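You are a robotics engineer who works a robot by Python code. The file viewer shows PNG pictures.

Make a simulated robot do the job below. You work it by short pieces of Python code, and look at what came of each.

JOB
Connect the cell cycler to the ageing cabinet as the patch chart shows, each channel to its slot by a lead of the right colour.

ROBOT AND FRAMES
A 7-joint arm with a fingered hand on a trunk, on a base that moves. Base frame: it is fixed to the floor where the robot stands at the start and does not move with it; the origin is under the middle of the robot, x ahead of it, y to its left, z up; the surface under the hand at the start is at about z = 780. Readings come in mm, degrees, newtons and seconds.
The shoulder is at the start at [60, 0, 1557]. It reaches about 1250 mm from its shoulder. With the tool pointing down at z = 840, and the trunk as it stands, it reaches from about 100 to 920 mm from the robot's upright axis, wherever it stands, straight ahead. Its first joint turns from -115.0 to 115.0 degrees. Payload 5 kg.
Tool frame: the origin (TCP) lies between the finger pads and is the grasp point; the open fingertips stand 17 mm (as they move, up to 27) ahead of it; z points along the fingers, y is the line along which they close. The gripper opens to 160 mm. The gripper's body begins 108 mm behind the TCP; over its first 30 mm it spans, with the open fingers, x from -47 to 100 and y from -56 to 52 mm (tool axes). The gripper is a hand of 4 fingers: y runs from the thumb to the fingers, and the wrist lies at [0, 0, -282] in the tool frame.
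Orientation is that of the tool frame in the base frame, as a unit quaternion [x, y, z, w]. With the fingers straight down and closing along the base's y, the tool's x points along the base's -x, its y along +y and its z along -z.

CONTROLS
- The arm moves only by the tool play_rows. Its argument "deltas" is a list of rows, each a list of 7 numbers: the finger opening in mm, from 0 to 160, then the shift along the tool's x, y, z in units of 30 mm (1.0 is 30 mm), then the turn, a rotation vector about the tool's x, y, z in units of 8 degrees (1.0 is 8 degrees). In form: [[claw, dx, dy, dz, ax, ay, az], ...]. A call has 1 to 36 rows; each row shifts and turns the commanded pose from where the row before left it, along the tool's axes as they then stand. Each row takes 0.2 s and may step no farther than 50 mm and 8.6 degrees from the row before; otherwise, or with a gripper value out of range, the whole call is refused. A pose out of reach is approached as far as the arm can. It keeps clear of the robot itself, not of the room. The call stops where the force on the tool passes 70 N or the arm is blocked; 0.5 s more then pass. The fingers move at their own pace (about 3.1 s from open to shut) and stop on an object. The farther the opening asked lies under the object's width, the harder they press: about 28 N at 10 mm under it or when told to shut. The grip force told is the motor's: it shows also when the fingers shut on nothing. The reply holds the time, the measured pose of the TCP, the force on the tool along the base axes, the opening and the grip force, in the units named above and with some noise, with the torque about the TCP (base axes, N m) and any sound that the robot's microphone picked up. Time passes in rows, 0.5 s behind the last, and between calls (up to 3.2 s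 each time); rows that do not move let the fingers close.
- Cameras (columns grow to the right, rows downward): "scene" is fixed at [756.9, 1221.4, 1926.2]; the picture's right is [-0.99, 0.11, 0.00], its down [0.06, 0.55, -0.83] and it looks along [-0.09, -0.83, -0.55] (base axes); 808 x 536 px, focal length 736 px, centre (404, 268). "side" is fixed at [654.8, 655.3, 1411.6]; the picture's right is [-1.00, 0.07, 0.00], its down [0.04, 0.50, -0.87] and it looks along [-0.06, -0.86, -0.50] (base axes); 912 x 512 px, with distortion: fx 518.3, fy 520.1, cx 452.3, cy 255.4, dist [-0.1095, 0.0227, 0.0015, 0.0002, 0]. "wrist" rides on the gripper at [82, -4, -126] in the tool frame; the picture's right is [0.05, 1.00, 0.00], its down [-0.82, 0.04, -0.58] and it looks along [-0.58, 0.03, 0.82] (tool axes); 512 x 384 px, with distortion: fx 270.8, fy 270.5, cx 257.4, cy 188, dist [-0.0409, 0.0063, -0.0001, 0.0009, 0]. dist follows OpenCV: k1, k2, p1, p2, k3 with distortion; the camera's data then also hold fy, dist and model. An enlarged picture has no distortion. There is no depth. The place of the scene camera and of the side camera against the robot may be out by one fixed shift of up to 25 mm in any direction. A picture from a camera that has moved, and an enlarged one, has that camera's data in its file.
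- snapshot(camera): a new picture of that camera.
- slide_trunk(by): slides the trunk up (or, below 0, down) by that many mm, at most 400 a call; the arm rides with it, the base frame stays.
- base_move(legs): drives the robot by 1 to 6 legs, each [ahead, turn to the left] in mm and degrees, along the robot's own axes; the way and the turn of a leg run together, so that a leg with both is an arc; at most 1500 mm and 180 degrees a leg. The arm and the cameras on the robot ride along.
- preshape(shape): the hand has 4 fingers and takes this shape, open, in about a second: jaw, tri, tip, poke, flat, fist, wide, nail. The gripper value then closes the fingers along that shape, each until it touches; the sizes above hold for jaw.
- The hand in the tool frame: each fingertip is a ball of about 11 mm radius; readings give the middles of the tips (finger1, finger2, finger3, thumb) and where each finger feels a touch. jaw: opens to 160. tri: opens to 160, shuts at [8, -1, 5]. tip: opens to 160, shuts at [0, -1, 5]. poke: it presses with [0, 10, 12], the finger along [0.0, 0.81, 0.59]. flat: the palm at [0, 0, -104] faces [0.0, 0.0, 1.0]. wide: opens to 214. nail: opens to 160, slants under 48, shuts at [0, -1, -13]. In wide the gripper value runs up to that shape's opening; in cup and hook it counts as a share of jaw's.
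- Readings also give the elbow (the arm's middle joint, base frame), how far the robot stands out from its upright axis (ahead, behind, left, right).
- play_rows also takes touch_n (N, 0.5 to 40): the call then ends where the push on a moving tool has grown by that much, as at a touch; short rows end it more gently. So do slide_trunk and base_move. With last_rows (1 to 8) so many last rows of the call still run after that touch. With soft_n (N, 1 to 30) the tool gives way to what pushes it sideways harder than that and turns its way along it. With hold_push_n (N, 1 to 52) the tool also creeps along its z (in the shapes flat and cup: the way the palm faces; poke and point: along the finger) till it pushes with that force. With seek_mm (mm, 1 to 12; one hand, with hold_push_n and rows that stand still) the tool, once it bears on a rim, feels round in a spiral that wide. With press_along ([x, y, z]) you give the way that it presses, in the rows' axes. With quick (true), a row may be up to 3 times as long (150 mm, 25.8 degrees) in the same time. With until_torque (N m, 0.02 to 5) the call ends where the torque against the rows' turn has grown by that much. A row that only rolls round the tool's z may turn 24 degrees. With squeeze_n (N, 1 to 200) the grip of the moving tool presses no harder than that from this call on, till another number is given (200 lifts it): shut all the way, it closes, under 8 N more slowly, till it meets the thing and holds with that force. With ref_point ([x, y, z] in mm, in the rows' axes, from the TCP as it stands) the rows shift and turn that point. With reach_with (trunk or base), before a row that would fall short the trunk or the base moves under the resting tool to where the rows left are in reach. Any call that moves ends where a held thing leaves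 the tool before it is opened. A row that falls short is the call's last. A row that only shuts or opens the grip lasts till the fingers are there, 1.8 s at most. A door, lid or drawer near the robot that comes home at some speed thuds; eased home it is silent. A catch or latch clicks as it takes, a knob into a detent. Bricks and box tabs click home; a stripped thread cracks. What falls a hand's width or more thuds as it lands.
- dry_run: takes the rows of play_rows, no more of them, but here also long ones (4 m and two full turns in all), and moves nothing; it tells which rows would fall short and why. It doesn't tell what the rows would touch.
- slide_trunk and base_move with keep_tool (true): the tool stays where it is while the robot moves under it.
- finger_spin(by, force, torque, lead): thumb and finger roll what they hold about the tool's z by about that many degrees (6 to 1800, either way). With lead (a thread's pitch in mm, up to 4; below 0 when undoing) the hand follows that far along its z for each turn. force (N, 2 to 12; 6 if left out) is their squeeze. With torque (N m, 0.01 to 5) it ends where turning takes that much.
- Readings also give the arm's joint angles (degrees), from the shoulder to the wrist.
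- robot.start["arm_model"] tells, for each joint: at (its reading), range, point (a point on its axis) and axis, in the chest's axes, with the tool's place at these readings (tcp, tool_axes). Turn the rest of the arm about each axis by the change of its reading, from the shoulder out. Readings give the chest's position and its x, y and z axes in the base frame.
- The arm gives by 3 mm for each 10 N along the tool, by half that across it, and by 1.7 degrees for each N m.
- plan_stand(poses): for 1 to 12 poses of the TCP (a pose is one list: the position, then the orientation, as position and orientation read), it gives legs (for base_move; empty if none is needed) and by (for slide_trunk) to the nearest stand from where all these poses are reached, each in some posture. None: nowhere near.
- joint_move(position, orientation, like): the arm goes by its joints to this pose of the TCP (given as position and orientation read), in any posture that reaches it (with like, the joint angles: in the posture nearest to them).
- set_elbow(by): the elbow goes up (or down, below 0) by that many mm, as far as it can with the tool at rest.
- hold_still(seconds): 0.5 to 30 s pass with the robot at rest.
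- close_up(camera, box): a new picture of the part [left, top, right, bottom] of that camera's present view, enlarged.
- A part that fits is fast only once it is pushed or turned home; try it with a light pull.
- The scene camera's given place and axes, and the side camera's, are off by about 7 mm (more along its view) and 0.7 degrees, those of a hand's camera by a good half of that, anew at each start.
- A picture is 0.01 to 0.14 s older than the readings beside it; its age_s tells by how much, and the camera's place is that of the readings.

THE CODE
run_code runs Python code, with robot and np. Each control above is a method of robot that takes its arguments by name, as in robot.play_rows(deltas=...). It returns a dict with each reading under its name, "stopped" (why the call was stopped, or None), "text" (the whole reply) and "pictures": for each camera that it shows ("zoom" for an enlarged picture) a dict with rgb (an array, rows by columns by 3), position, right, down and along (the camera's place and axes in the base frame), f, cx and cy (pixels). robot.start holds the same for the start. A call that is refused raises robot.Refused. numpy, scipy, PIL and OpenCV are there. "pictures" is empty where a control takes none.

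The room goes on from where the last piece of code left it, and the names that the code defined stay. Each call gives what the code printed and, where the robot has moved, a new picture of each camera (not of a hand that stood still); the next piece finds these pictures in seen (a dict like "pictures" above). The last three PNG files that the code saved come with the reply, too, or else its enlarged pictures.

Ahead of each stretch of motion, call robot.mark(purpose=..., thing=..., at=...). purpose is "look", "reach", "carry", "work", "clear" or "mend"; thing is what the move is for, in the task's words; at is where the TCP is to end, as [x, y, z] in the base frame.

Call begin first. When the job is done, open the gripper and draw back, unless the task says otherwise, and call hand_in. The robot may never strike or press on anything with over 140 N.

Request:
begin()

```text
The code runs in /workdir/runs/start0.
clock: 0.0
position: [330.3, -658.9, 1185.5]
orientation: [0.0, 1.0, -0.001, 0.0]
ft_force: [0.1, 0.0, 0.1]
ft_torque: [-0.01, -0.02, -0.04]
grip_width: 159.9
grasp_force: 0.1
shape: jaw
fingertips: [[30.3, 89.6, 7.3], [0.3, 89.7, 7.4], [-29.8, 90.2, 6.9], [0.1, -92.1, 4.3]]
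joint angles: [86.5, 56.1, 26.9, 94.1, -36.8, 38.9, -130.5]
elbow: [106.4, -432.8, 1803.5]
trunk travel left (down, up): [-912.0, 78.0]
robot x, y, heading: [2.2, 1.4, -0.0]
stands out: [399.0, 310.0, 350.0, 767.0]
chest position: [0.7, 0.2, 1557.3]
chest axes: [[1.0, 0.0, 0.0], [0.0, 1.0, 0.0002], [0.0, -0.0002, 1.0]]
at 0 s; pictures: scene, wrist, side
```

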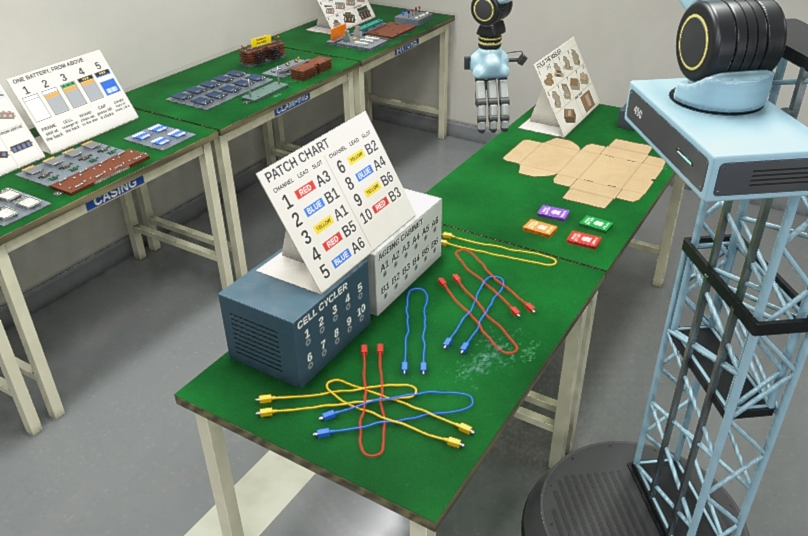

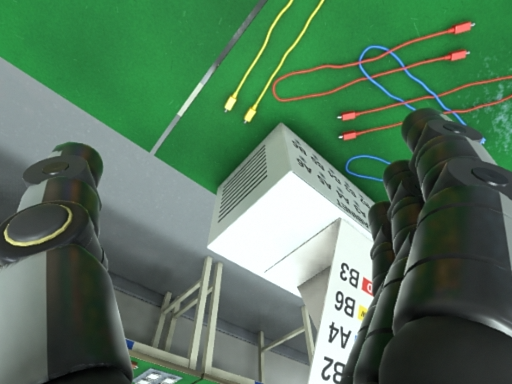

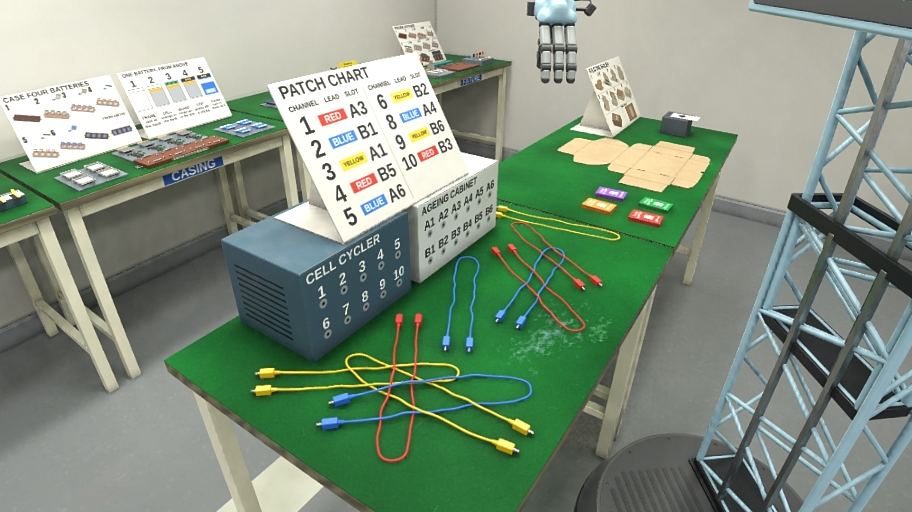

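```python
from PIL import Image
import os, json
print(robot.start.keys())
print(robot.start['arm_model'])
for k,v in robot.start['pictures'].items():
    print(k,{a:(b if a!='rgb' else b.shape) for a,b in v.items()})
def cu(cam,box,name):
    r=robot.close_up(camera=cam,box=box)
    p=r['pictures']['zoom']
    Image.fromarray(p['rgb']).save(name)
    print(name,{a:(b if a!='rgb' else b.shape) for a,b in p.items()})
    return p
z1=cu('side',[260,45,480,250],'chart.png')
z2=cu('side',[290,220,430,360],'cyc.png')
z3=cu('side',[400,160,520,290],'cab.png')
```

```text
dict_keys(['stopped', 'text', 'clock', 'position', 'orientation', 'ft_force', 'ft_torque', 'grip_width', 'grasp_force', 'shape', 'fingertips', 'joint angles', 'elbow', 'trunk travel left (down, up)', 'robot x, y, heading', 'stands out', 'chest position', 'chest axes', 'pictures', 'arm_model'])
{'at': [86.54, 56.11, 26.92, 94.13, -36.79, 38.89, -130.55], 'range': [[-112.0, 112.0], [-18.0, 155.0], [-147.0, 147.0], [2.0, 147.0], [-164.0, 164.0], [-115.0, 115.0], [-172.0, 172.0]], 'point': [[60.0, 0.3, -99.9], [60.0, 0.4, 0.1], [67.5, -123.7, 83.6], [105.7, -433.5, 246.6], [179.7, -530.8, 153.5], [329.2, -658.8, -90.4], [329.2, -658.8, -160.4]], 'axis': [[0.0, -0.0002, -1.0], [0.9982, 0.0603, 0.0], [0.05, -0.8285, 0.5578], [0.8748, 0.3058, 0.3757], [0.477, -0.4083, -0.7783], [0.6499, 0.76, -0.0004], [-0.0002, -0.0003, -1.0]], 'slides': [False, False, False, False, False, False, False], 'tcp': [329.1, -658.9, -372.1], 'tool_axes': [[-1.0, -0.0002, 0.0002], [-0.0002, 1.0, -0.0003], [-0.0002, -0.0003, -1.0]]}
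scene {'position': array([ 756.9, 1221.4, 1926.2]), 'right': array([-0.9937,  0.1121,  0.    ]), 'down': array([ 0.0619,  0.5489, -0.8336]), 'along': array([-0.0934, -0.8283, -0.5524]), 'f': 736.3, 'cx': 404.0, 'cy': 268.0, 'age_s': 0.08, 'rgb': (536, 808, 3)}
wrist {'position': array([ 246.3, -663.8, 1310.5]), 'right': array([-5.140e-02,  9.987e-01,  7.000e-04]), 'down': array([0.815 , 0.0415, 0.578 ]), 'along': array([ 0.5772,  0.0303, -0.816 ]), 'f': 270.8, 'cx': 257.4, 'cy': 188.0, 'fy': 270.5, 'dist': array([-0.0409,  0.0063, -0.0001,  0.0009,  0.    ]), 'model': 'radial', 'age_s': 0.052, 'rgb': (384, 512, 3)}
side {'position': array([ 654.8,  655.3, 1411.6]), 'right': array([-0.9975,  0.0706,  0.    ]), 'down': array([ 0.0352,  0.4973, -0.8669]), 'along': array([-0.0612, -0.8647, -0.4985]), 'f': 518.3, 'cx': 452.3, 'cy': 255.4, 'fy': 520.1, 'dist': array([-0.1095,  0.0227,  0.0015,  0.0002,  0.    ]), 'model': 'radial', 'age_s': 0.068, 'rgb': (512, 912, 3)}
chart.png {'position': array([ 654.8,  655.3, 1411.6]), 'right': array([-0.9975,  0.0706,  0.    ]), 'down': array([ 0.0352,  0.4973, -0.8669]), 'along': array([-0.0612, -0.8647, -0.4985]), 'f': 1255.7, 'cx': 662.9, 'cy': 526.6, 'age_s': 0.068, 'rgb': (514, 912, 3)}
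cyc.png {'position': array([ 654.8,  655.3, 1411.6]), 'right': array([-0.9975,  0.0706,  0.    ]), 'down': array([ 0.0352,  0.4973, -0.8669]), 'along': array([-0.0612, -0.8647, -0.4985]), 'f': 1883.1, 'cx': 795.6, 'cy': 129.9, 'age_s': 0.068, 'rgb': (514, 912, 3)}
cab.png {'position': array([ 654.8,  655.3, 1411.6]), 'right': array([-0.9975,  0.0706,  0.    ]), 'down': array([ 0.0352,  0.4973, -0.8669]), 'along': array([-0.0612, -0.8647, -0.4985]), 'f': 2045.7, 'cx': 425.2, 'cy': 377.5, 'age_s': 0.068, 'rgb': (514, 912, 3)}
at 0 s; pictures: chart.png, cyc.png, cab.png
```

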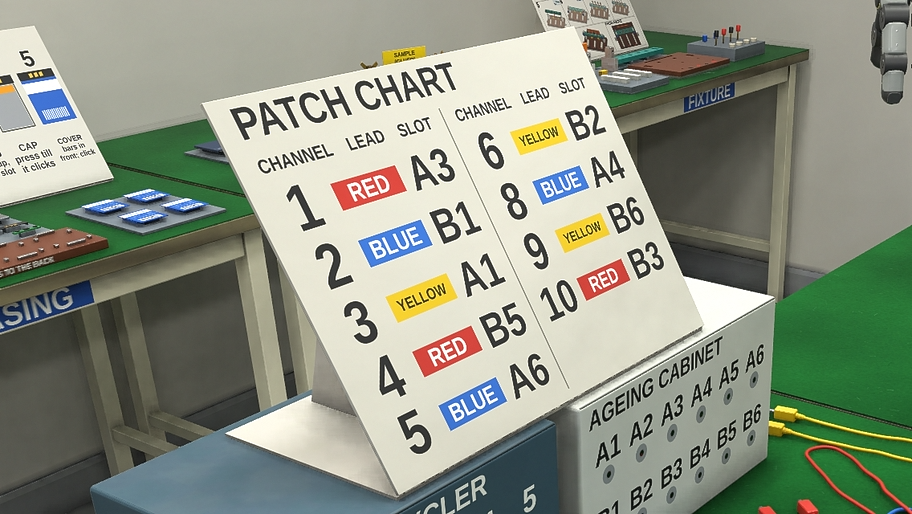

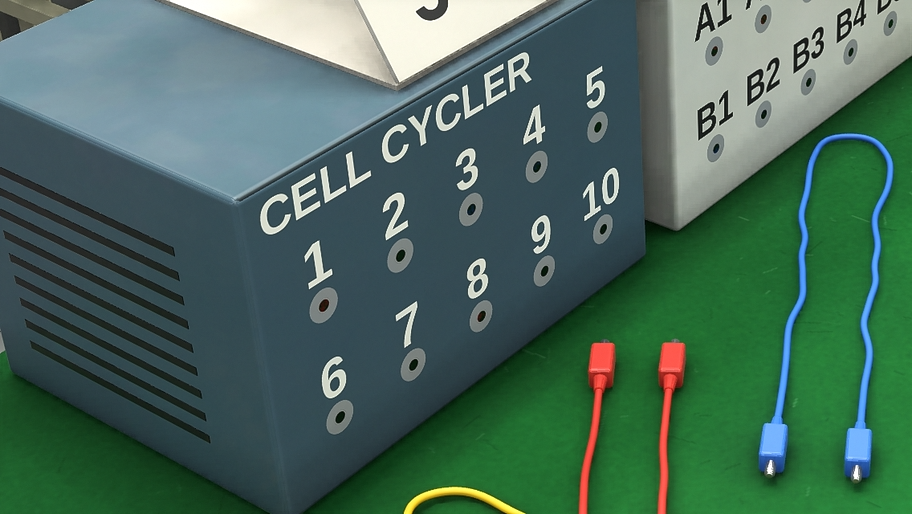

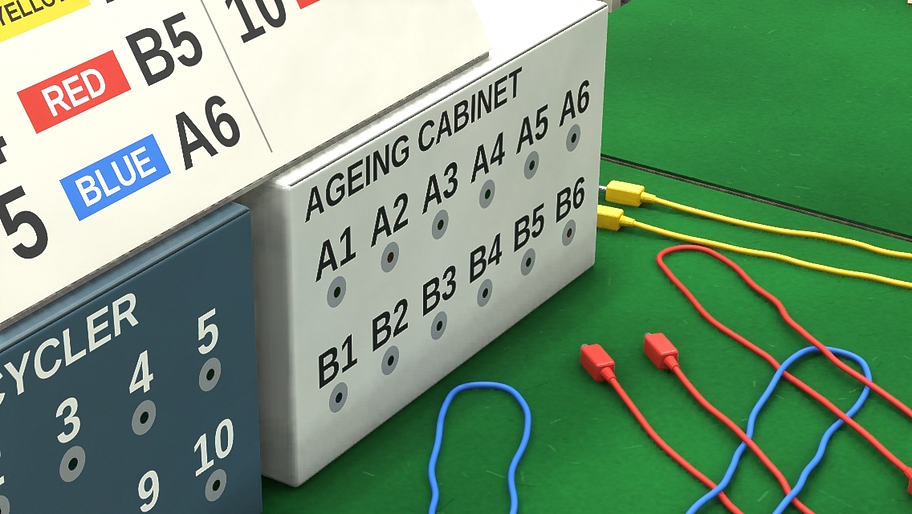

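```python
z4=cu('side',[240,300,550,475],'leadsA.png')
z5=cu('side',[420,195,650,360],'leadsB.png')
z6=cu('wrist',[200,0,512,234],'leadsW.png')
```

```text
leadsA.png {'position': array([ 654.8,  655.3, 1411.6]), 'right': array([-0.9975,  0.0706,  0.    ]), 'down': array([ 0.0352,  0.4973, -0.8669]), 'along': array([-0.0612, -0.8647, -0.4985]), 'f': 1460.3, 'cx': 625.8, 'cy': -125.4, 'age_s': 0.068, 'rgb': (514, 912, 3)}
leadsB.png {'position': array([ 654.8,  655.3, 1411.6]), 'right': array([-0.9975,  0.0706,  0.    ]), 'down': array([ 0.0352,  0.4973, -0.8669]), 'along': array([-0.0612, -0.8647, -0.4985]), 'f': 1588.9, 'cx': 196.7, 'cy': 188.2, 'age_s': 0.068, 'rgb': (514, 912, 3)}
leadsW.png {'position': array([ 246.3, -663.8, 1310.5]), 'right': array([-5.140e-02,  9.987e-01,  7.000e-04]), 'down': array([0.815 , 0.0415, 0.578 ]), 'along': array([ 0.5772,  0.0303, -0.816 ]), 'f': 425.0, 'cx': 93.0, 'cy': 309.2, 'age_s': 0.052, 'rgb': (384, 512, 3)}
at 0 s; pictures: leadsA.png, leadsB.png, leadsW.png
```

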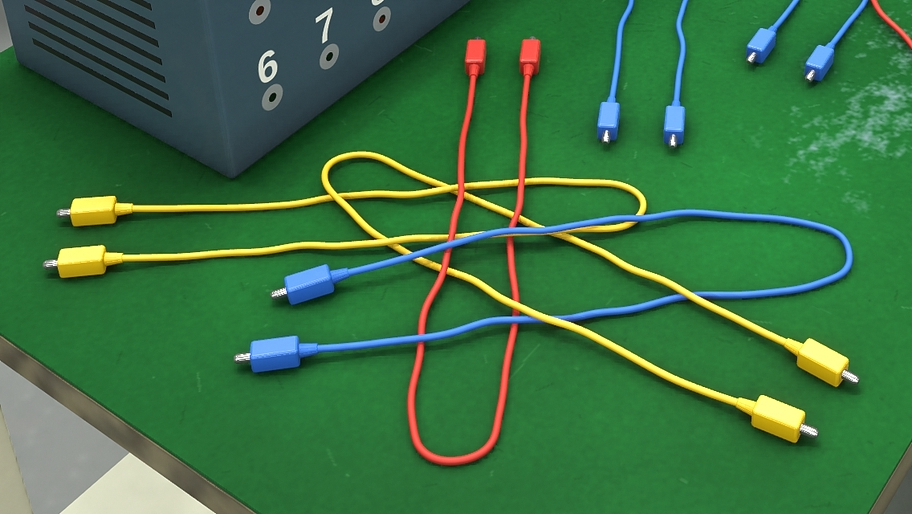

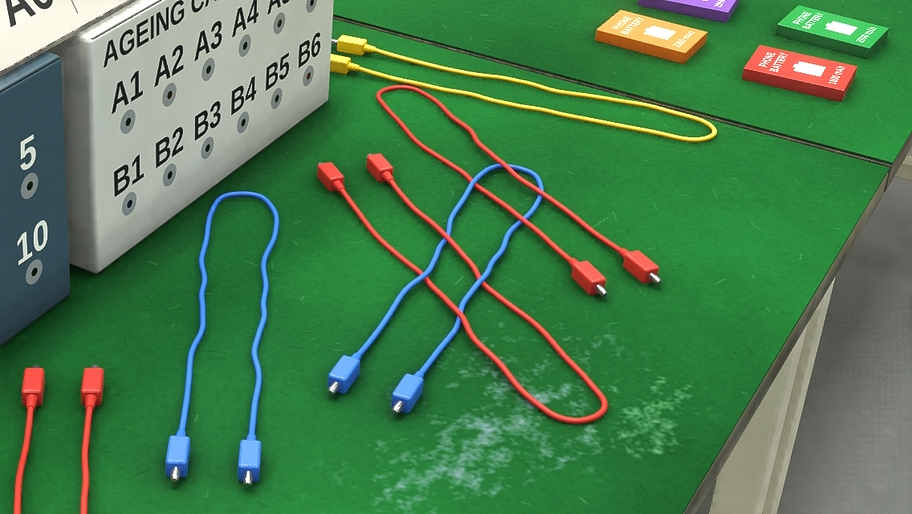

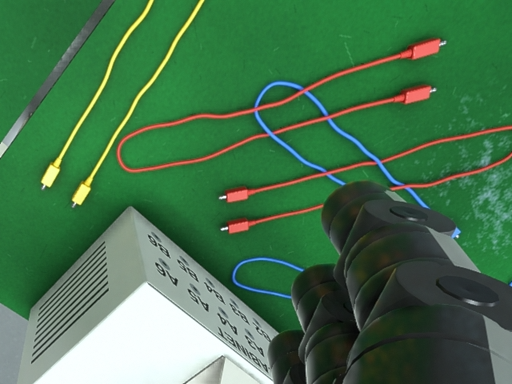

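```python
import cv2
from scipy.spatial.transform import Rotation as Rot
from scipy.optimize import least_squares
np.set_printoptions(precision=2,suppress=True,linewidth=160)
def camR(p):
    R=np.array([p['right'],p['down'],p['along']],float)
    u,s,vt=np.linalg.svd(R); return u@vt
def Kd(p):
    K=np.array([[p['f'],0,p['cx']],[0,p.get('fy',p['f']),p['cy']],[0,0,1]],float)
    d=np.array(p.get('dist',np.zeros(5)),float)
    return K,d
def proj(p,X):
    X=np.atleast_2d(np.array(X,float))
    c=(X-p['position'])@camR(p).T
    K,d=Kd(p)
    x=c[:,0]/c[:,2]; y=c[:,1]/c[:,2]; r2=x*x+y*y
    rad=1+d[0]*r2+d[1]*r2*r2+d[4]*r2**3
    xd=x*rad+2*d[2]*x*y+d[3]*(r2+2*x*x); yd=y*rad+d[2]*(r2+2*y*y)+2*d[3]*x*y
    return np.stack([K[0,0]*xd+K[0,2],K[1,1]*yd+K[1,2]],1)
def ray(p,uv):
    K,d=Kd(p)
    n=cv2.undistortPoints(np.array(uv,float).reshape(-1,1,2),K,d).reshape(-1,2)
    v=np.c_[n,np.ones(len(n))]@camR(p)
    return v/np.linalg.norm(v,axis=1,keepdims=True)
def onz(p,uv,z):
    v=ray(p,uv); t=(z-p['position'][2])/v[:,2]
    return p['position']+v*t[:,None]
def tri(obs):
    A=np.zeros((3,3));b=np.zeros(3);L=[]
    for p,uv in obs:
        v=ray(p,uv)[0];M=np.eye(3)-np.outer(v,v);A+=M;b+=M@p['position'];L.append((M,p['position']))
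    X=np.linalg.solve(A,b)
    return X,[float(np.linalg.norm(M@(X-c))) for M,c in L]
def topview(ps,x0,x1,y0,y1,z=785,s=1.0):
    # image: up = +x, left = +y
    H=int((x1-x0)*s);W=int((y1-y0)*s)
    xs=x1-(np.arange(H)+.5)/s; ys=y1-(np.arange(W)+.5)/s
    XX,YY=np.meshgrid(xs,ys,indexing='ij')
    P=np.stack([XX.ravel(),YY.ravel(),np.full(XX.size,z)],1)
    out=np.zeros((H,W,3),np.uint8)
    for p in ps:
        uv=proj(p,P).astype(np.float32)
        h,w=p['rgb'].shape[:2]
        im=cv2.remap(p['rgb'],uv[:,0].reshape(H,W),uv[:,1].reshape(H,W),cv2.INTER_CUBIC)
        m=((uv[:,0]>1)&(uv[:,0]<w-2)&(uv[:,1]>1)&(uv[:,1]<h-2)).reshape(H,W)
        out[m]=im[m]
    return out
def grid(im,x0,x1,y0,y1,s,step=100):
    im=im.copy()
    for x in range(int(np.ceil(x0/step))*step,int(x1)+1,step):
        r=int((x1-x)*s); cv2.line(im,(0,r),(im.shape[1],r),(255,255,255),1); cv2.putText(im,str(x),(2,r-2),0,0.45,(255,255,0),1)
    for y in range(int(np.ceil(y0/step))*step,int(y1)+1,step):
        c=int((y1-y)*s); cv2.line(im,(c,0),(c,im.shape[0]),(255,255,255),1); cv2.putText(im,str(y),(c+2,12),0,0.45,(255,255,0),1)
    return im
S0=robot.start['pictures']
b=(0,1200,-900,400)
im=topview([S0['side'],z4,z5],*b,z=785,s=0.9)
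Image.fromarray(grid(im,*b,0.9)).save('top_side.png')
im=topview([S0['scene']],*b,z=785,s=0.9)
Image.fromarray(grid(im,*b,0.9)).save('top_scene.png')
im=topview([S0['wrist']],*b,z=785,s=0.9)
Image.fromarray(grid(im,*b,0.9)).save('top_wrist.png')
```

```text
at 0 s; pictures: top_side.png, top_scene.png, top_wrist.png
```

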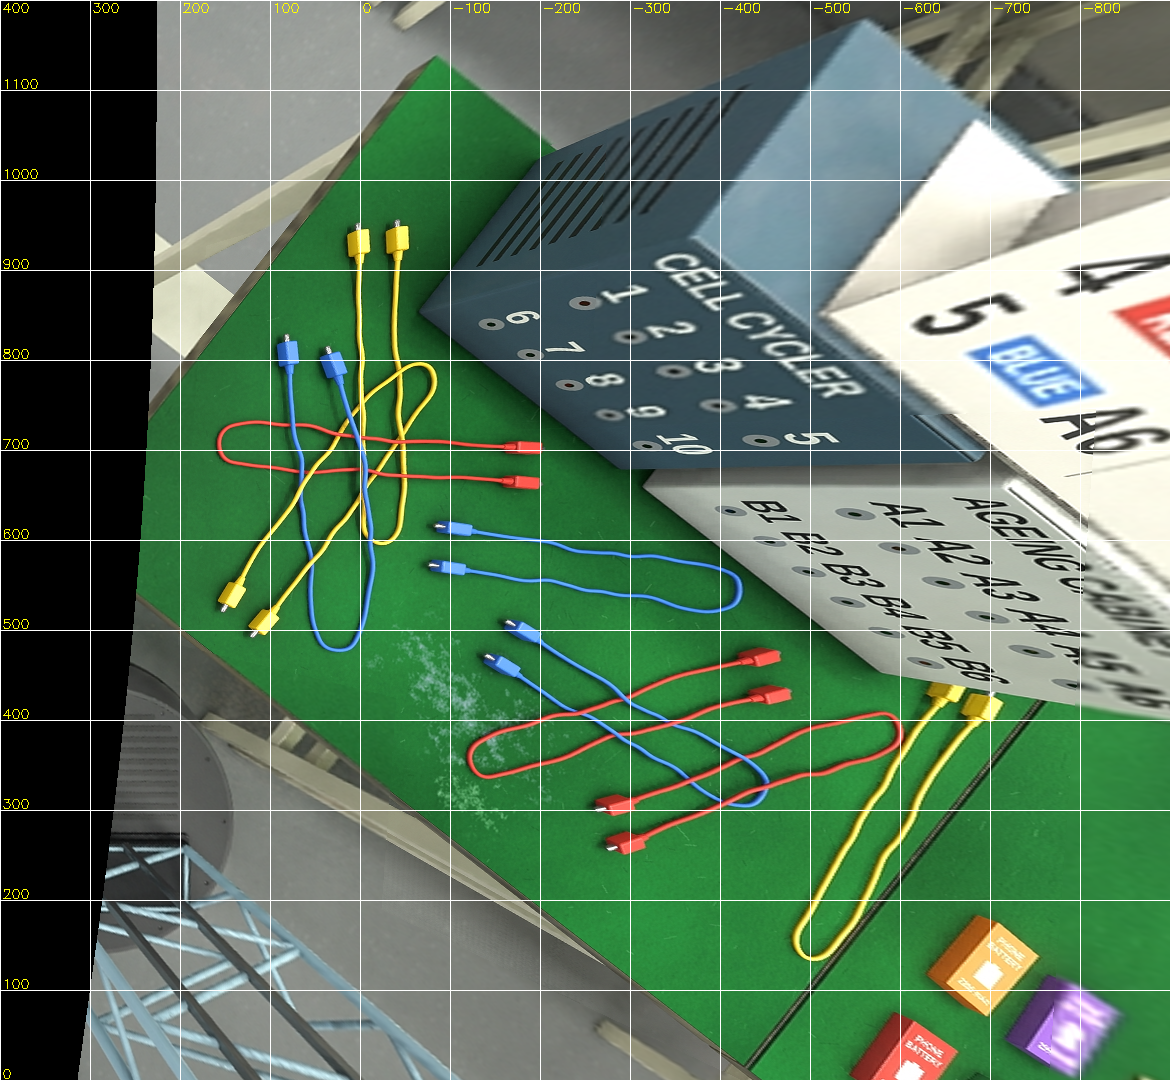

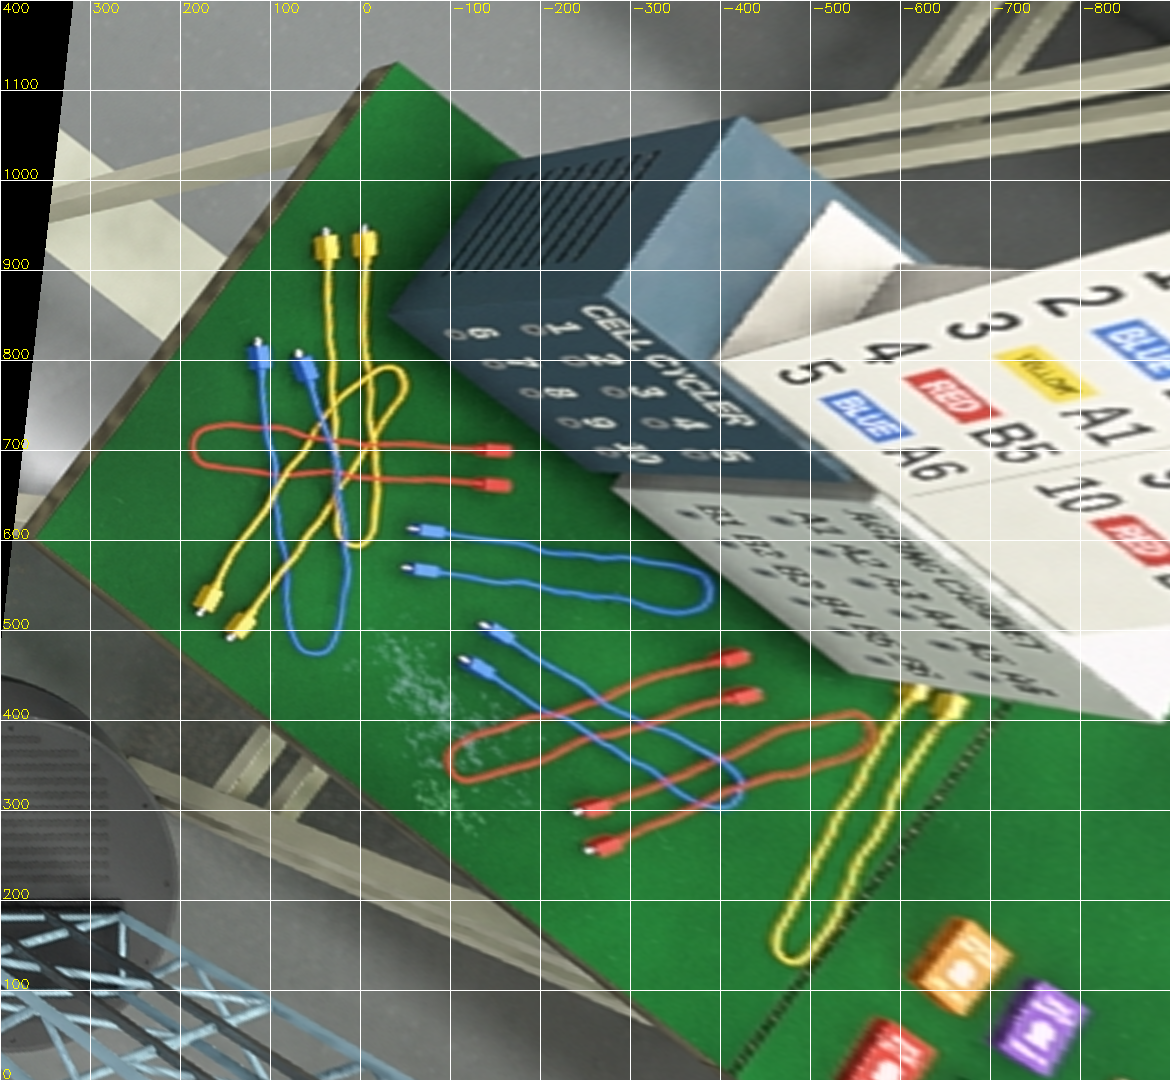

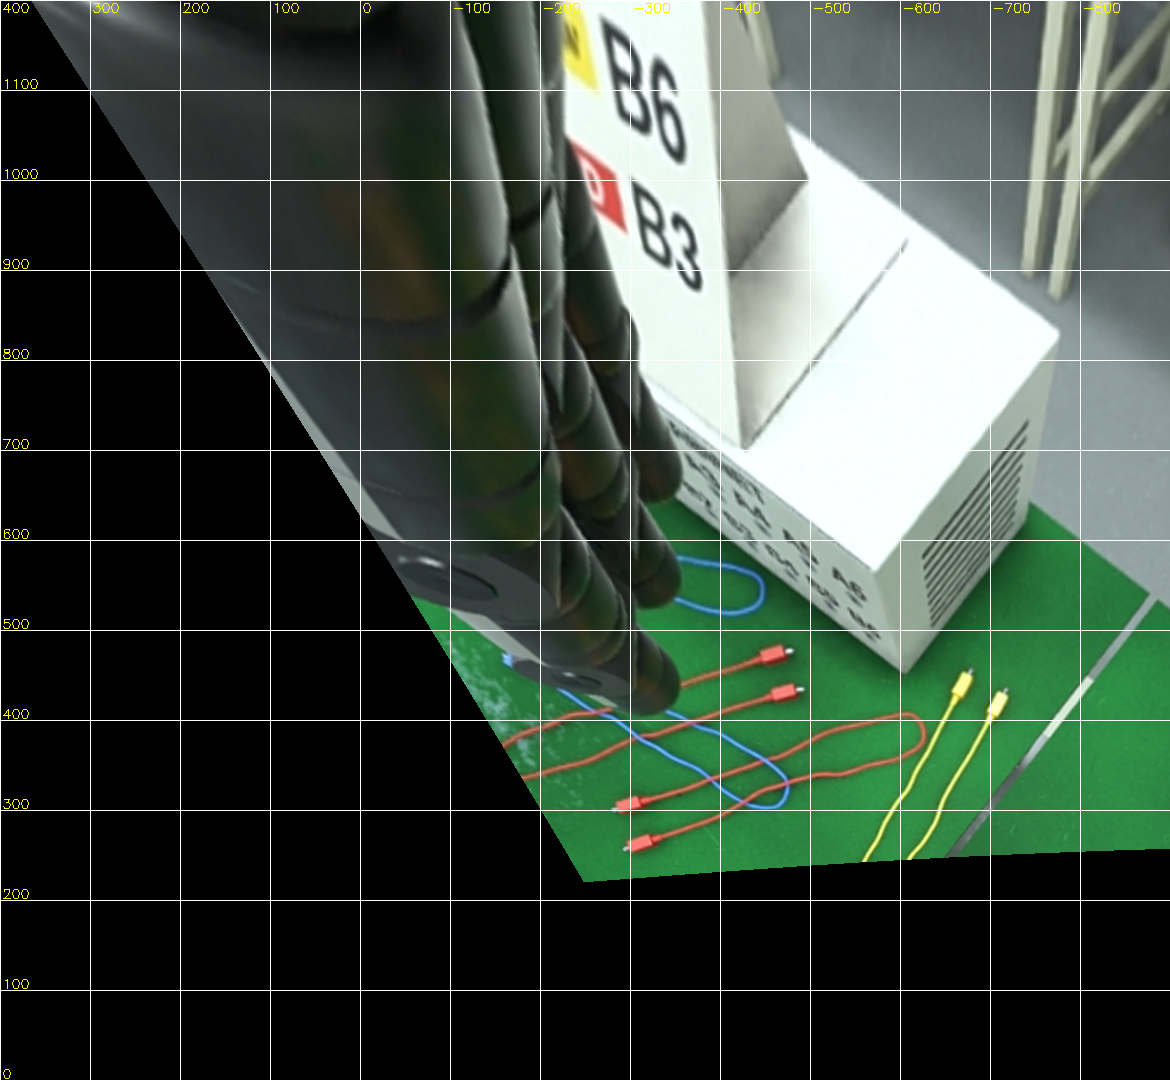

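```python
z7=cu('side',[240,355,330,405],'p1.png')
z8=cu('side',[500,0,620,90],'hand.png')
z9=cu('wrist',[420,10,490,70],'p2.png')
```

```text
p1.png {'position': array([ 654.8,  655.3, 1411.6]), 'right': array([-1.  ,  0.07,  0.  ]), 'down': array([ 0.04,  0.5 , -0.87]), 'along': array([-0.06, -0.86, -0.5 ]), 'f': 4993.0, 'cx': 2101.4, 'cy': -962.0, 'age_s': 0.068, 'rgb': (514, 912, 3)}
hand.png {'position': array([ 654.8,  655.3, 1411.6]), 'right': array([-1.  ,  0.07,  0.  ]), 'down': array([ 0.04,  0.5 , -0.87]), 'along': array([-0.06, -0.86, -0.5 ]), 'f': 2711.8, 'cx': -126.9, 'cy': 1387.7, 'age_s': 0.068, 'rgb': (514, 912, 3)}
p2.png {'position': array([ 246.3, -663.8, 1310.5]), 'right': array([-0.05,  1.  ,  0.  ]), 'down': array([0.81, 0.04, 0.58]), 'along': array([ 0.58,  0.03, -0.82]), 'f': 1598.2, 'cx': -947.3, 'cy': 1095.1, 'age_s': 0.052, 'rgb': (384, 512, 3)}
at 0 s; pictures: p1.png, hand.png, p2.png
```

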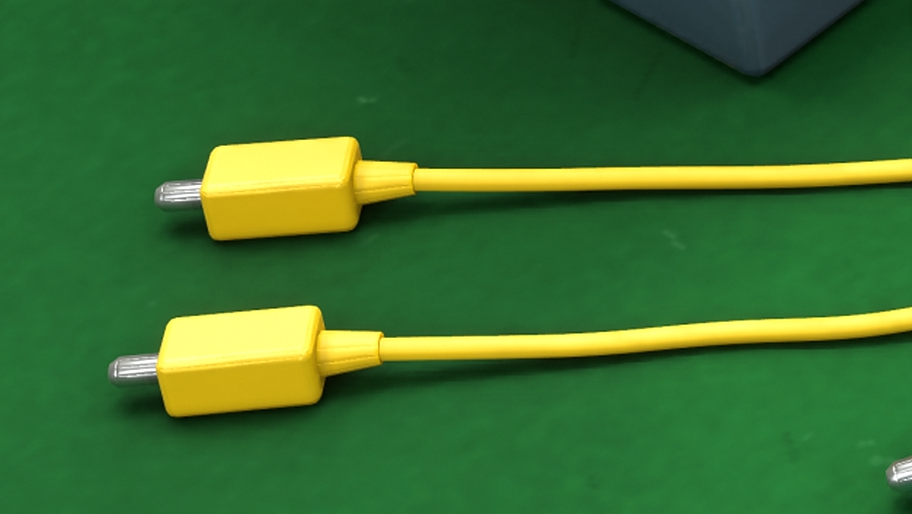

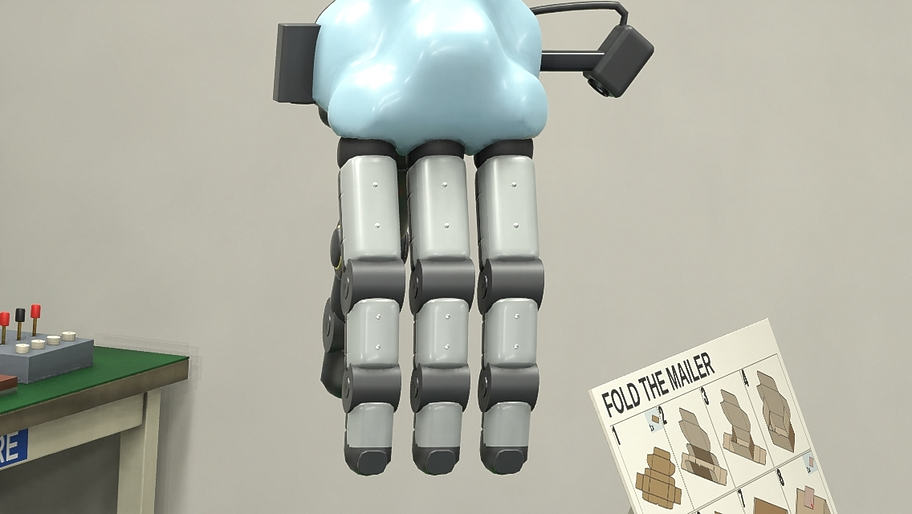

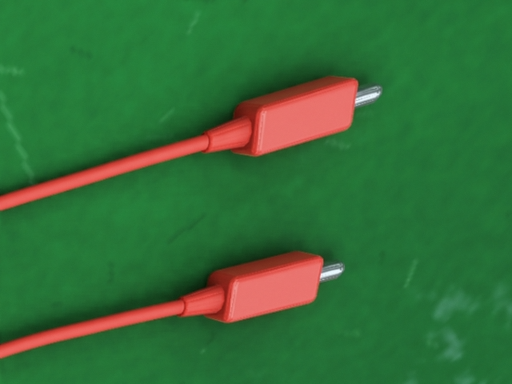

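```python
AM=robot.start['arm_model']
q0=np.array(AM['at']);JP=np.array(AM['point']);JA=np.array(AM['axis']);JA/=np.linalg.norm(JA,axis=1,keepdims=True)
RNG=np.array(AM['range'])
TCP0=np.array(AM['tcp']);TA0=np.array(AM['tool_axes']).T
CH=np.array(robot.start['chest position'])
def fk(q,ch=None,pts=False):
    ch=CH if ch is None else ch
    R=np.eye(3);t=np.zeros(3);P=[]
    for i in range(7):
        P.append(R@JP[i]+t+ch)
        Ri=Rot.from_rotvec(JA[i]*np.radians(q[i]-q0[i])).as_matrix()
        t=t+R@(JP[i]-Ri@JP[i]);R=R@Ri
    if pts: return R@TCP0+t+ch,R@TA0,np.array(P)
    return R@TCP0+t+ch,R@TA0
def ik(p,R,qi,ch=None,w=0.02,lim=True):
    def f(q):
        a,b=fk(q,ch)
        return np.r_[a-p,Rot.from_matrix(b@R.T).as_rotvec()*500,w*(q-qi)]
    lo,hi=RNG[:,0].copy(),RNG[:,1].copy()
    if not lim: lo[6]=-999;hi[6]=999
    s=least_squares(f,np.clip(qi,lo+.1,hi-.1),bounds=(lo,hi))
    return s.x,np.linalg.norm(s.fun[:6])
def toolR(yaw,tilt,front=True):
    f=np.array([np.cos(np.radians(yaw)),np.sin(np.radians(yaw)),0]);d=np.array([0,0,-1.])
    s,c=np.sin(np.radians(tilt)),np.cos(np.radians(tilt))
    z=f*s+d*c;x=f*c-d*s
    if not front:x=-x
    return np.array([x,np.cross(z,x),z]).T
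print(fk(q0,pts=True)[2], np.linalg.norm(JP[3]-JP[1]),np.linalg.norm(JP[5]-JP[3]))
print(fk(np.zeros(7),pts=True))
PL={'Y1':(930,-20,0),'B1':(808,60,5),'R1':(703,-198,-92),'Y2':(538,123,150),'B2':(613,-127,82),'B3':(498,-202,58),'R2':(470,-467,-78),'R3':(306,-305,105),'Y3':(440,-675,-30)}
for front in (True,False):
    print('front',front)
    qa,e=ik(np.array([650,-330,850.]),toolR(-38,45,front),np.array([27,60,0,90,0,0,0 if front else -150.]),lim=False);print('ins',qa,e)
    for k,(x,y,a) in PL.items():
        q=qa.copy()
        for s in np.linspace(0,1,12)[1:]:
            q,e=ik(np.array([650,-330,850.])*(1-s)+s*np.array([x,y,790.]),toolR(-38+(a+38)*s,45,front),q,lim=False)
        print(k,q,round(e,2),fk(q,pts=True)[2][3])
```

```text
[[  60.7    0.5 1457.4]
 [  60.7    0.6 1557.4]
 [  68.2 -123.5 1640.9]
 [ 106.4 -433.3 1803.9]
 [ 180.4 -530.6 1710.8]
 [ 329.9 -658.6 1466.9]
 [ 329.9 -658.6 1396.9]] 501.1186985136356 462.9053250935875
(array([  60.65,    0.76, 2799.24]), array([[ 0., -1., -0.],
       [ 1.,  0.,  0.],
       [-0., -0.,  1.]]), array([[  60.7 ,    0.5 , 1457.4 ],
       [  60.62,    0.52, 1557.4 ],
       [  60.66,    0.56, 1707.16],
       [ 103.78,    0.54, 2056.66],
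       [  60.66,    0.57, 2204.14],
       [  60.61,    0.61, 2517.54],
       [  60.62,    0.65, 2587.54]]))
front True
ins [ 53.63  96.98  26.41  97.44   7.12 -57.63  54.68] 0.006425910440445356
Y1 [ 21.24 107.65  32.61  58.86   5.11 -26.41  42.03] 0.0 [ 502.17 -146.26 1371.37]
B1 [ 23.9  105.85  32.22  80.04  -1.42 -42.11  43.16] 0.0 [ 499.88 -169.09 1385.95]
R1 [ 32.53 116.88  53.43  63.31  47.98 -84.26  59.67] 0.0 [ 444.87 -203.54 1308.76]
Y2 [  -6.95  101.24   -7.36   63.09 -143.43  -61.73   94.67] 0.0 [ 539.1    53.14 1418.1 ]
B2 [  30.76   99.46   -1.33   69.37 -120.86  -51.23  102.61] 0.0 [ 477.18 -248.63 1432.84]
B3 [  49.05   97.22    0.83   87.12 -103.01  -43.09   84.28] 0.0 [ 382.13 -369.08 1451.94]
R2 [ 66.54 104.56  26.96  91.96  22.49 -68.77  65.06] 0.0 [ 267.05 -426.1  1394.73]
R3 [  43.68  100.85  -18.88   75.6  -134.86  -59.28   74.44] 0.0 [ 400.02 -342.93 1423.44]
Y3 [ 86.44 102.32  21.66  70.28 -53.71 -23.66  79.55] 0.0 [ 106.26 -476.7  1411.71]
front False
ins [  43.65   93.01   17.05   97.44    8.99  -56.01 -111.71] 0.005811432744966657
Y1 [  15.83  104.9    23.17   58.85    2.95  -25.96 -123.65] 0.0 [ 519.57 -112.11 1390.67]
B1 [  16.2   101.9    23.33   80.04   -1.26  -42.32 -123.31] 0.0 [ 526.63 -117.22 1415.65]
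R1 [  26.61  110.91   42.02   63.31   60.58  -77.21 -115.21] 0.0 [ 480.24 -177.54 1349.25]
Y2 [ -11.23  102.01  -13.83   63.13 -134.55  -64.74  -89.24] 0.0 [ 533.07   83.7  1412.53]
B2 [  25.06   99.95   -8.98   69.41 -110.61  -56.69  -80.67] 0.0 [ 496.5  -210.85 1429.18]
B3 [ 39.75  97.82  -8.4   87.15 -92.04 -52.94 -97.48] 0.0 [ 432.36 -316.93 1447.25]
R2 [  55.98  100.32   17.58   91.96   28.5   -63.59 -103.12] 0.0 [ 342.03 -393.23 1427.56]
R3 [  37.24  103.49  -26.88   75.63 -123.44  -64.98 -110.82] 0.0 [ 428.11 -303.45 1403.58]
Y3 [ 74.9   99.5    6.19  70.29 -50.82 -33.7  -84.41] 0.0 [ 191.46 -466.82 1432.75]
at 0 s; pictures: none, as the robot has not moved
```

```python
import pickle,time
LOG=[]
def keep(r,tag=''):
    global ST
    ST={k:v for k,v in r.items() if k!='pictures'}
    LOG.append((tag,ST))
    return r
keep(robot.start,'start')
H0s=cu('side',[520,0,610,90],'h0s.png');H0c=cu('scene',[450,45,540,135],'h0c.png')
robot.mark(purpose='reach',thing='first plug of a lead',at=[330.3,-658.9,1185.5])
r=keep(robot.preshape(shape='tip'),'preshape')
print(r['text'])
```

```text
h0s.png {'position': array([ 654.8,  655.3, 1411.6]), 'right': array([-1.  ,  0.07,  0.  ]), 'down': array([ 0.04,  0.5 , -0.87]), 'along': array([-0.06, -0.86, -0.5 ]), 'f': 2726.8, 'cx': -155.8, 'cy': 1393.6, 'age_s': 0.068, 'rgb': (514, 912, 3)}
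h0c.png {'position': array([ 756.9, 1221.4, 1926.2]), 'right': array([-0.99,  0.11,  0.  ]), 'down': array([ 0.06,  0.55, -0.83]), 'along': array([-0.09, -0.83, -0.55]), 'f': 4385.2, 'cx': -138.0, 'cy': 1328.1, 'age_s': 0.08, 'rgb': (536, 808, 3)}
clock: 0.9
position: [330.3, -658.9, 1185.5]
orientation: [0.0, 1.0, -0.001, 0.0]
ft_force: [0.7, -0.4, -0.2]
ft_torque: [-0.01, 0.0, 0.04]
grip_width: 159.9
grasp_force: 0.0
shape: tip
fingertips: [[30.0, 124.2, -14.2], [0.3, 89.7, 7.4], [-29.4, 123.7, -13.6], [0.8, -93.0, 4.1]]
joint angles: [86.6, 56.1, 26.9, 94.1, -36.8, 38.9, -130.6]
elbow: [106.4, -432.8, 1803.5]
trunk travel left (down, up): [-912.0, 78.0]
robot x, y, heading: [2.2, 1.4, -0.0]
stands out: [399.0, 310.0, 350.0, 768.0]
chest position: [0.7, 0.2, 1557.3]
chest axes: [[1.0, 0.0, 0.0], [0.0, 1.0, 0.0003], [0.0, -0.0003, 1.0]]
at 1 s; pictures: scene, wrist, side, h0s.png, h0c.png
```

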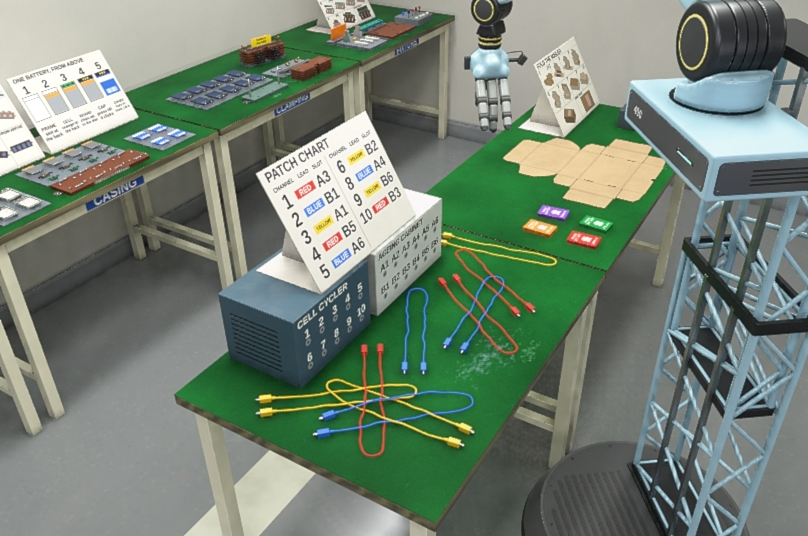

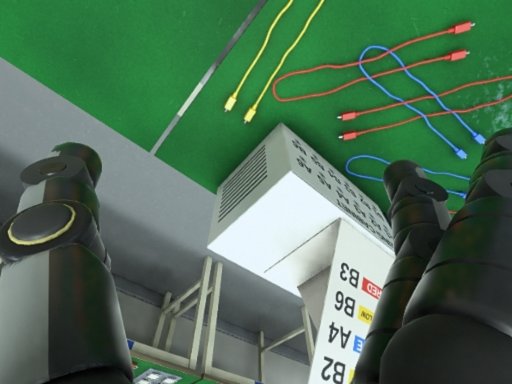

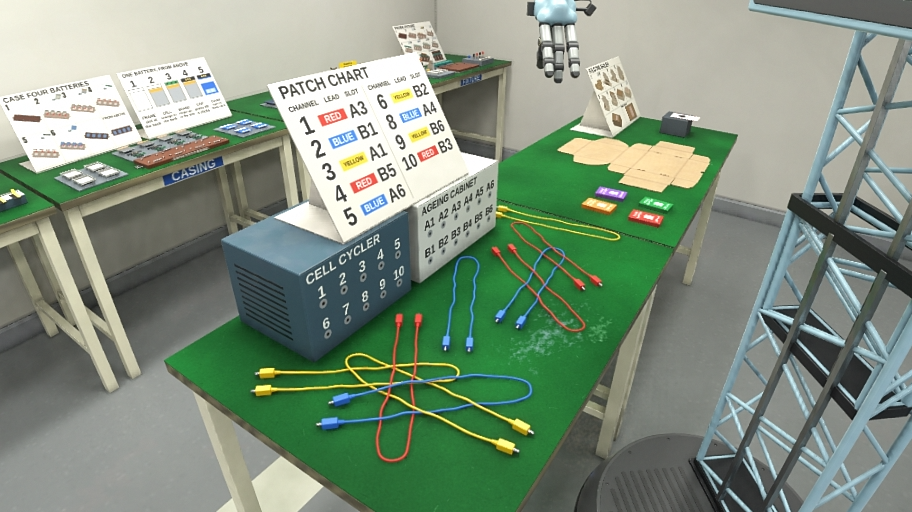

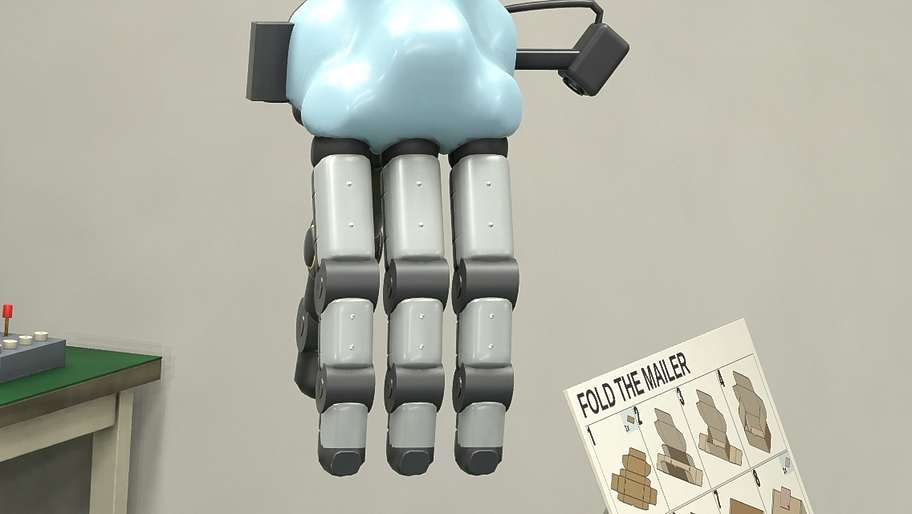

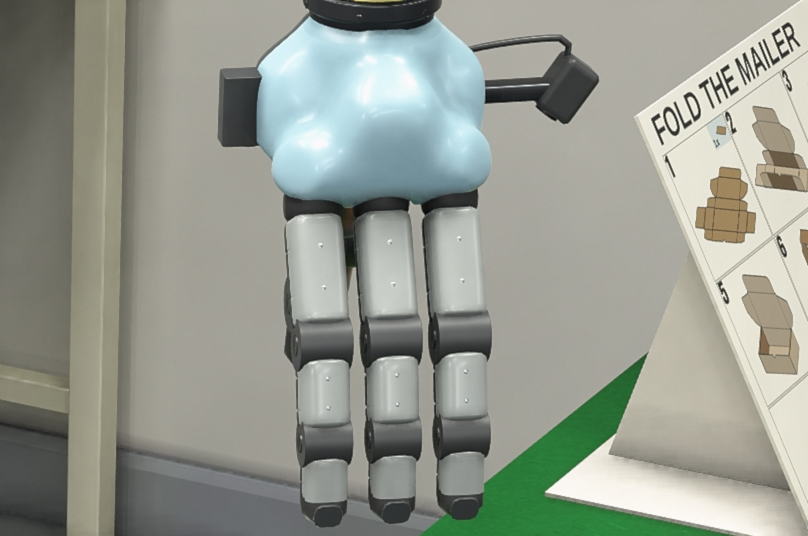

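```python
SZ={'side':(912,512),'scene':(808,536),'wrist':(512,384)}
def pose(st=None):
    st=st or ST
    return np.array(st['position'],float),Rot.from_quat(st['orientation']).as_matrix()
def zoom_px(cam,u,v,k=6):
    W,H=SZ[cam];w,h=W/k,H/k
    l=min(max(u-w/2,0),W-w);t=min(max(v-h/2,0),H-h)
    r=robot.close_up(camera=cam,box=[int(l),int(t),int(l+w),int(t+h)])
    p=r['pictures']['zoom'];p['cam']=cam;p['st']=ST
    return p
ZS={'side':[zoom_px('side',360,265),zoom_px('side',360,310),zoom_px('side',460,225)],
    'scene':[zoom_px('scene',335,325),zoom_px('scene',410,265)],
    'wrist':[zoom_px('wrist',315,165),zoom_px('wrist',350,190)]}
def mont(ims,cols=2,name='m.png'):
    h=max(i.shape[0] for i in ims);w=max(i.shape[1] for i in ims)
    rows=(len(ims)+cols-1)//cols
    M=np.zeros((rows*h,cols*w,3),np.uint8)
    for n,i in enumerate(ims): M[n//cols*h:n//cols*h+i.shape[0],n%cols*w:n%cols*w+i.shape[1]]=i
    Image.fromarray(M).save(name)
mont([p['rgb'] for p in ZS['side']],2,'m1.png');mont([p['rgb'] for p in ZS['scene']],2,'m2.png');mont([p['rgb'] for p in ZS['wrist']],2,'m3.png')
print(repr(ZS['wrist'][0]['position']),ZS['wrist'][0]['right'].tolist(),ST['position'],ST['orientation'])
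```

```text
array([ 246.3, -663.8, 1310.5]) [-0.0513, 0.9987, 0.0008] [330.3, -658.9, 1185.5] [0.0, 1.0, -0.001, 0.0]
at 1 s; pictures: m1.png, m2.png, m3.png
```

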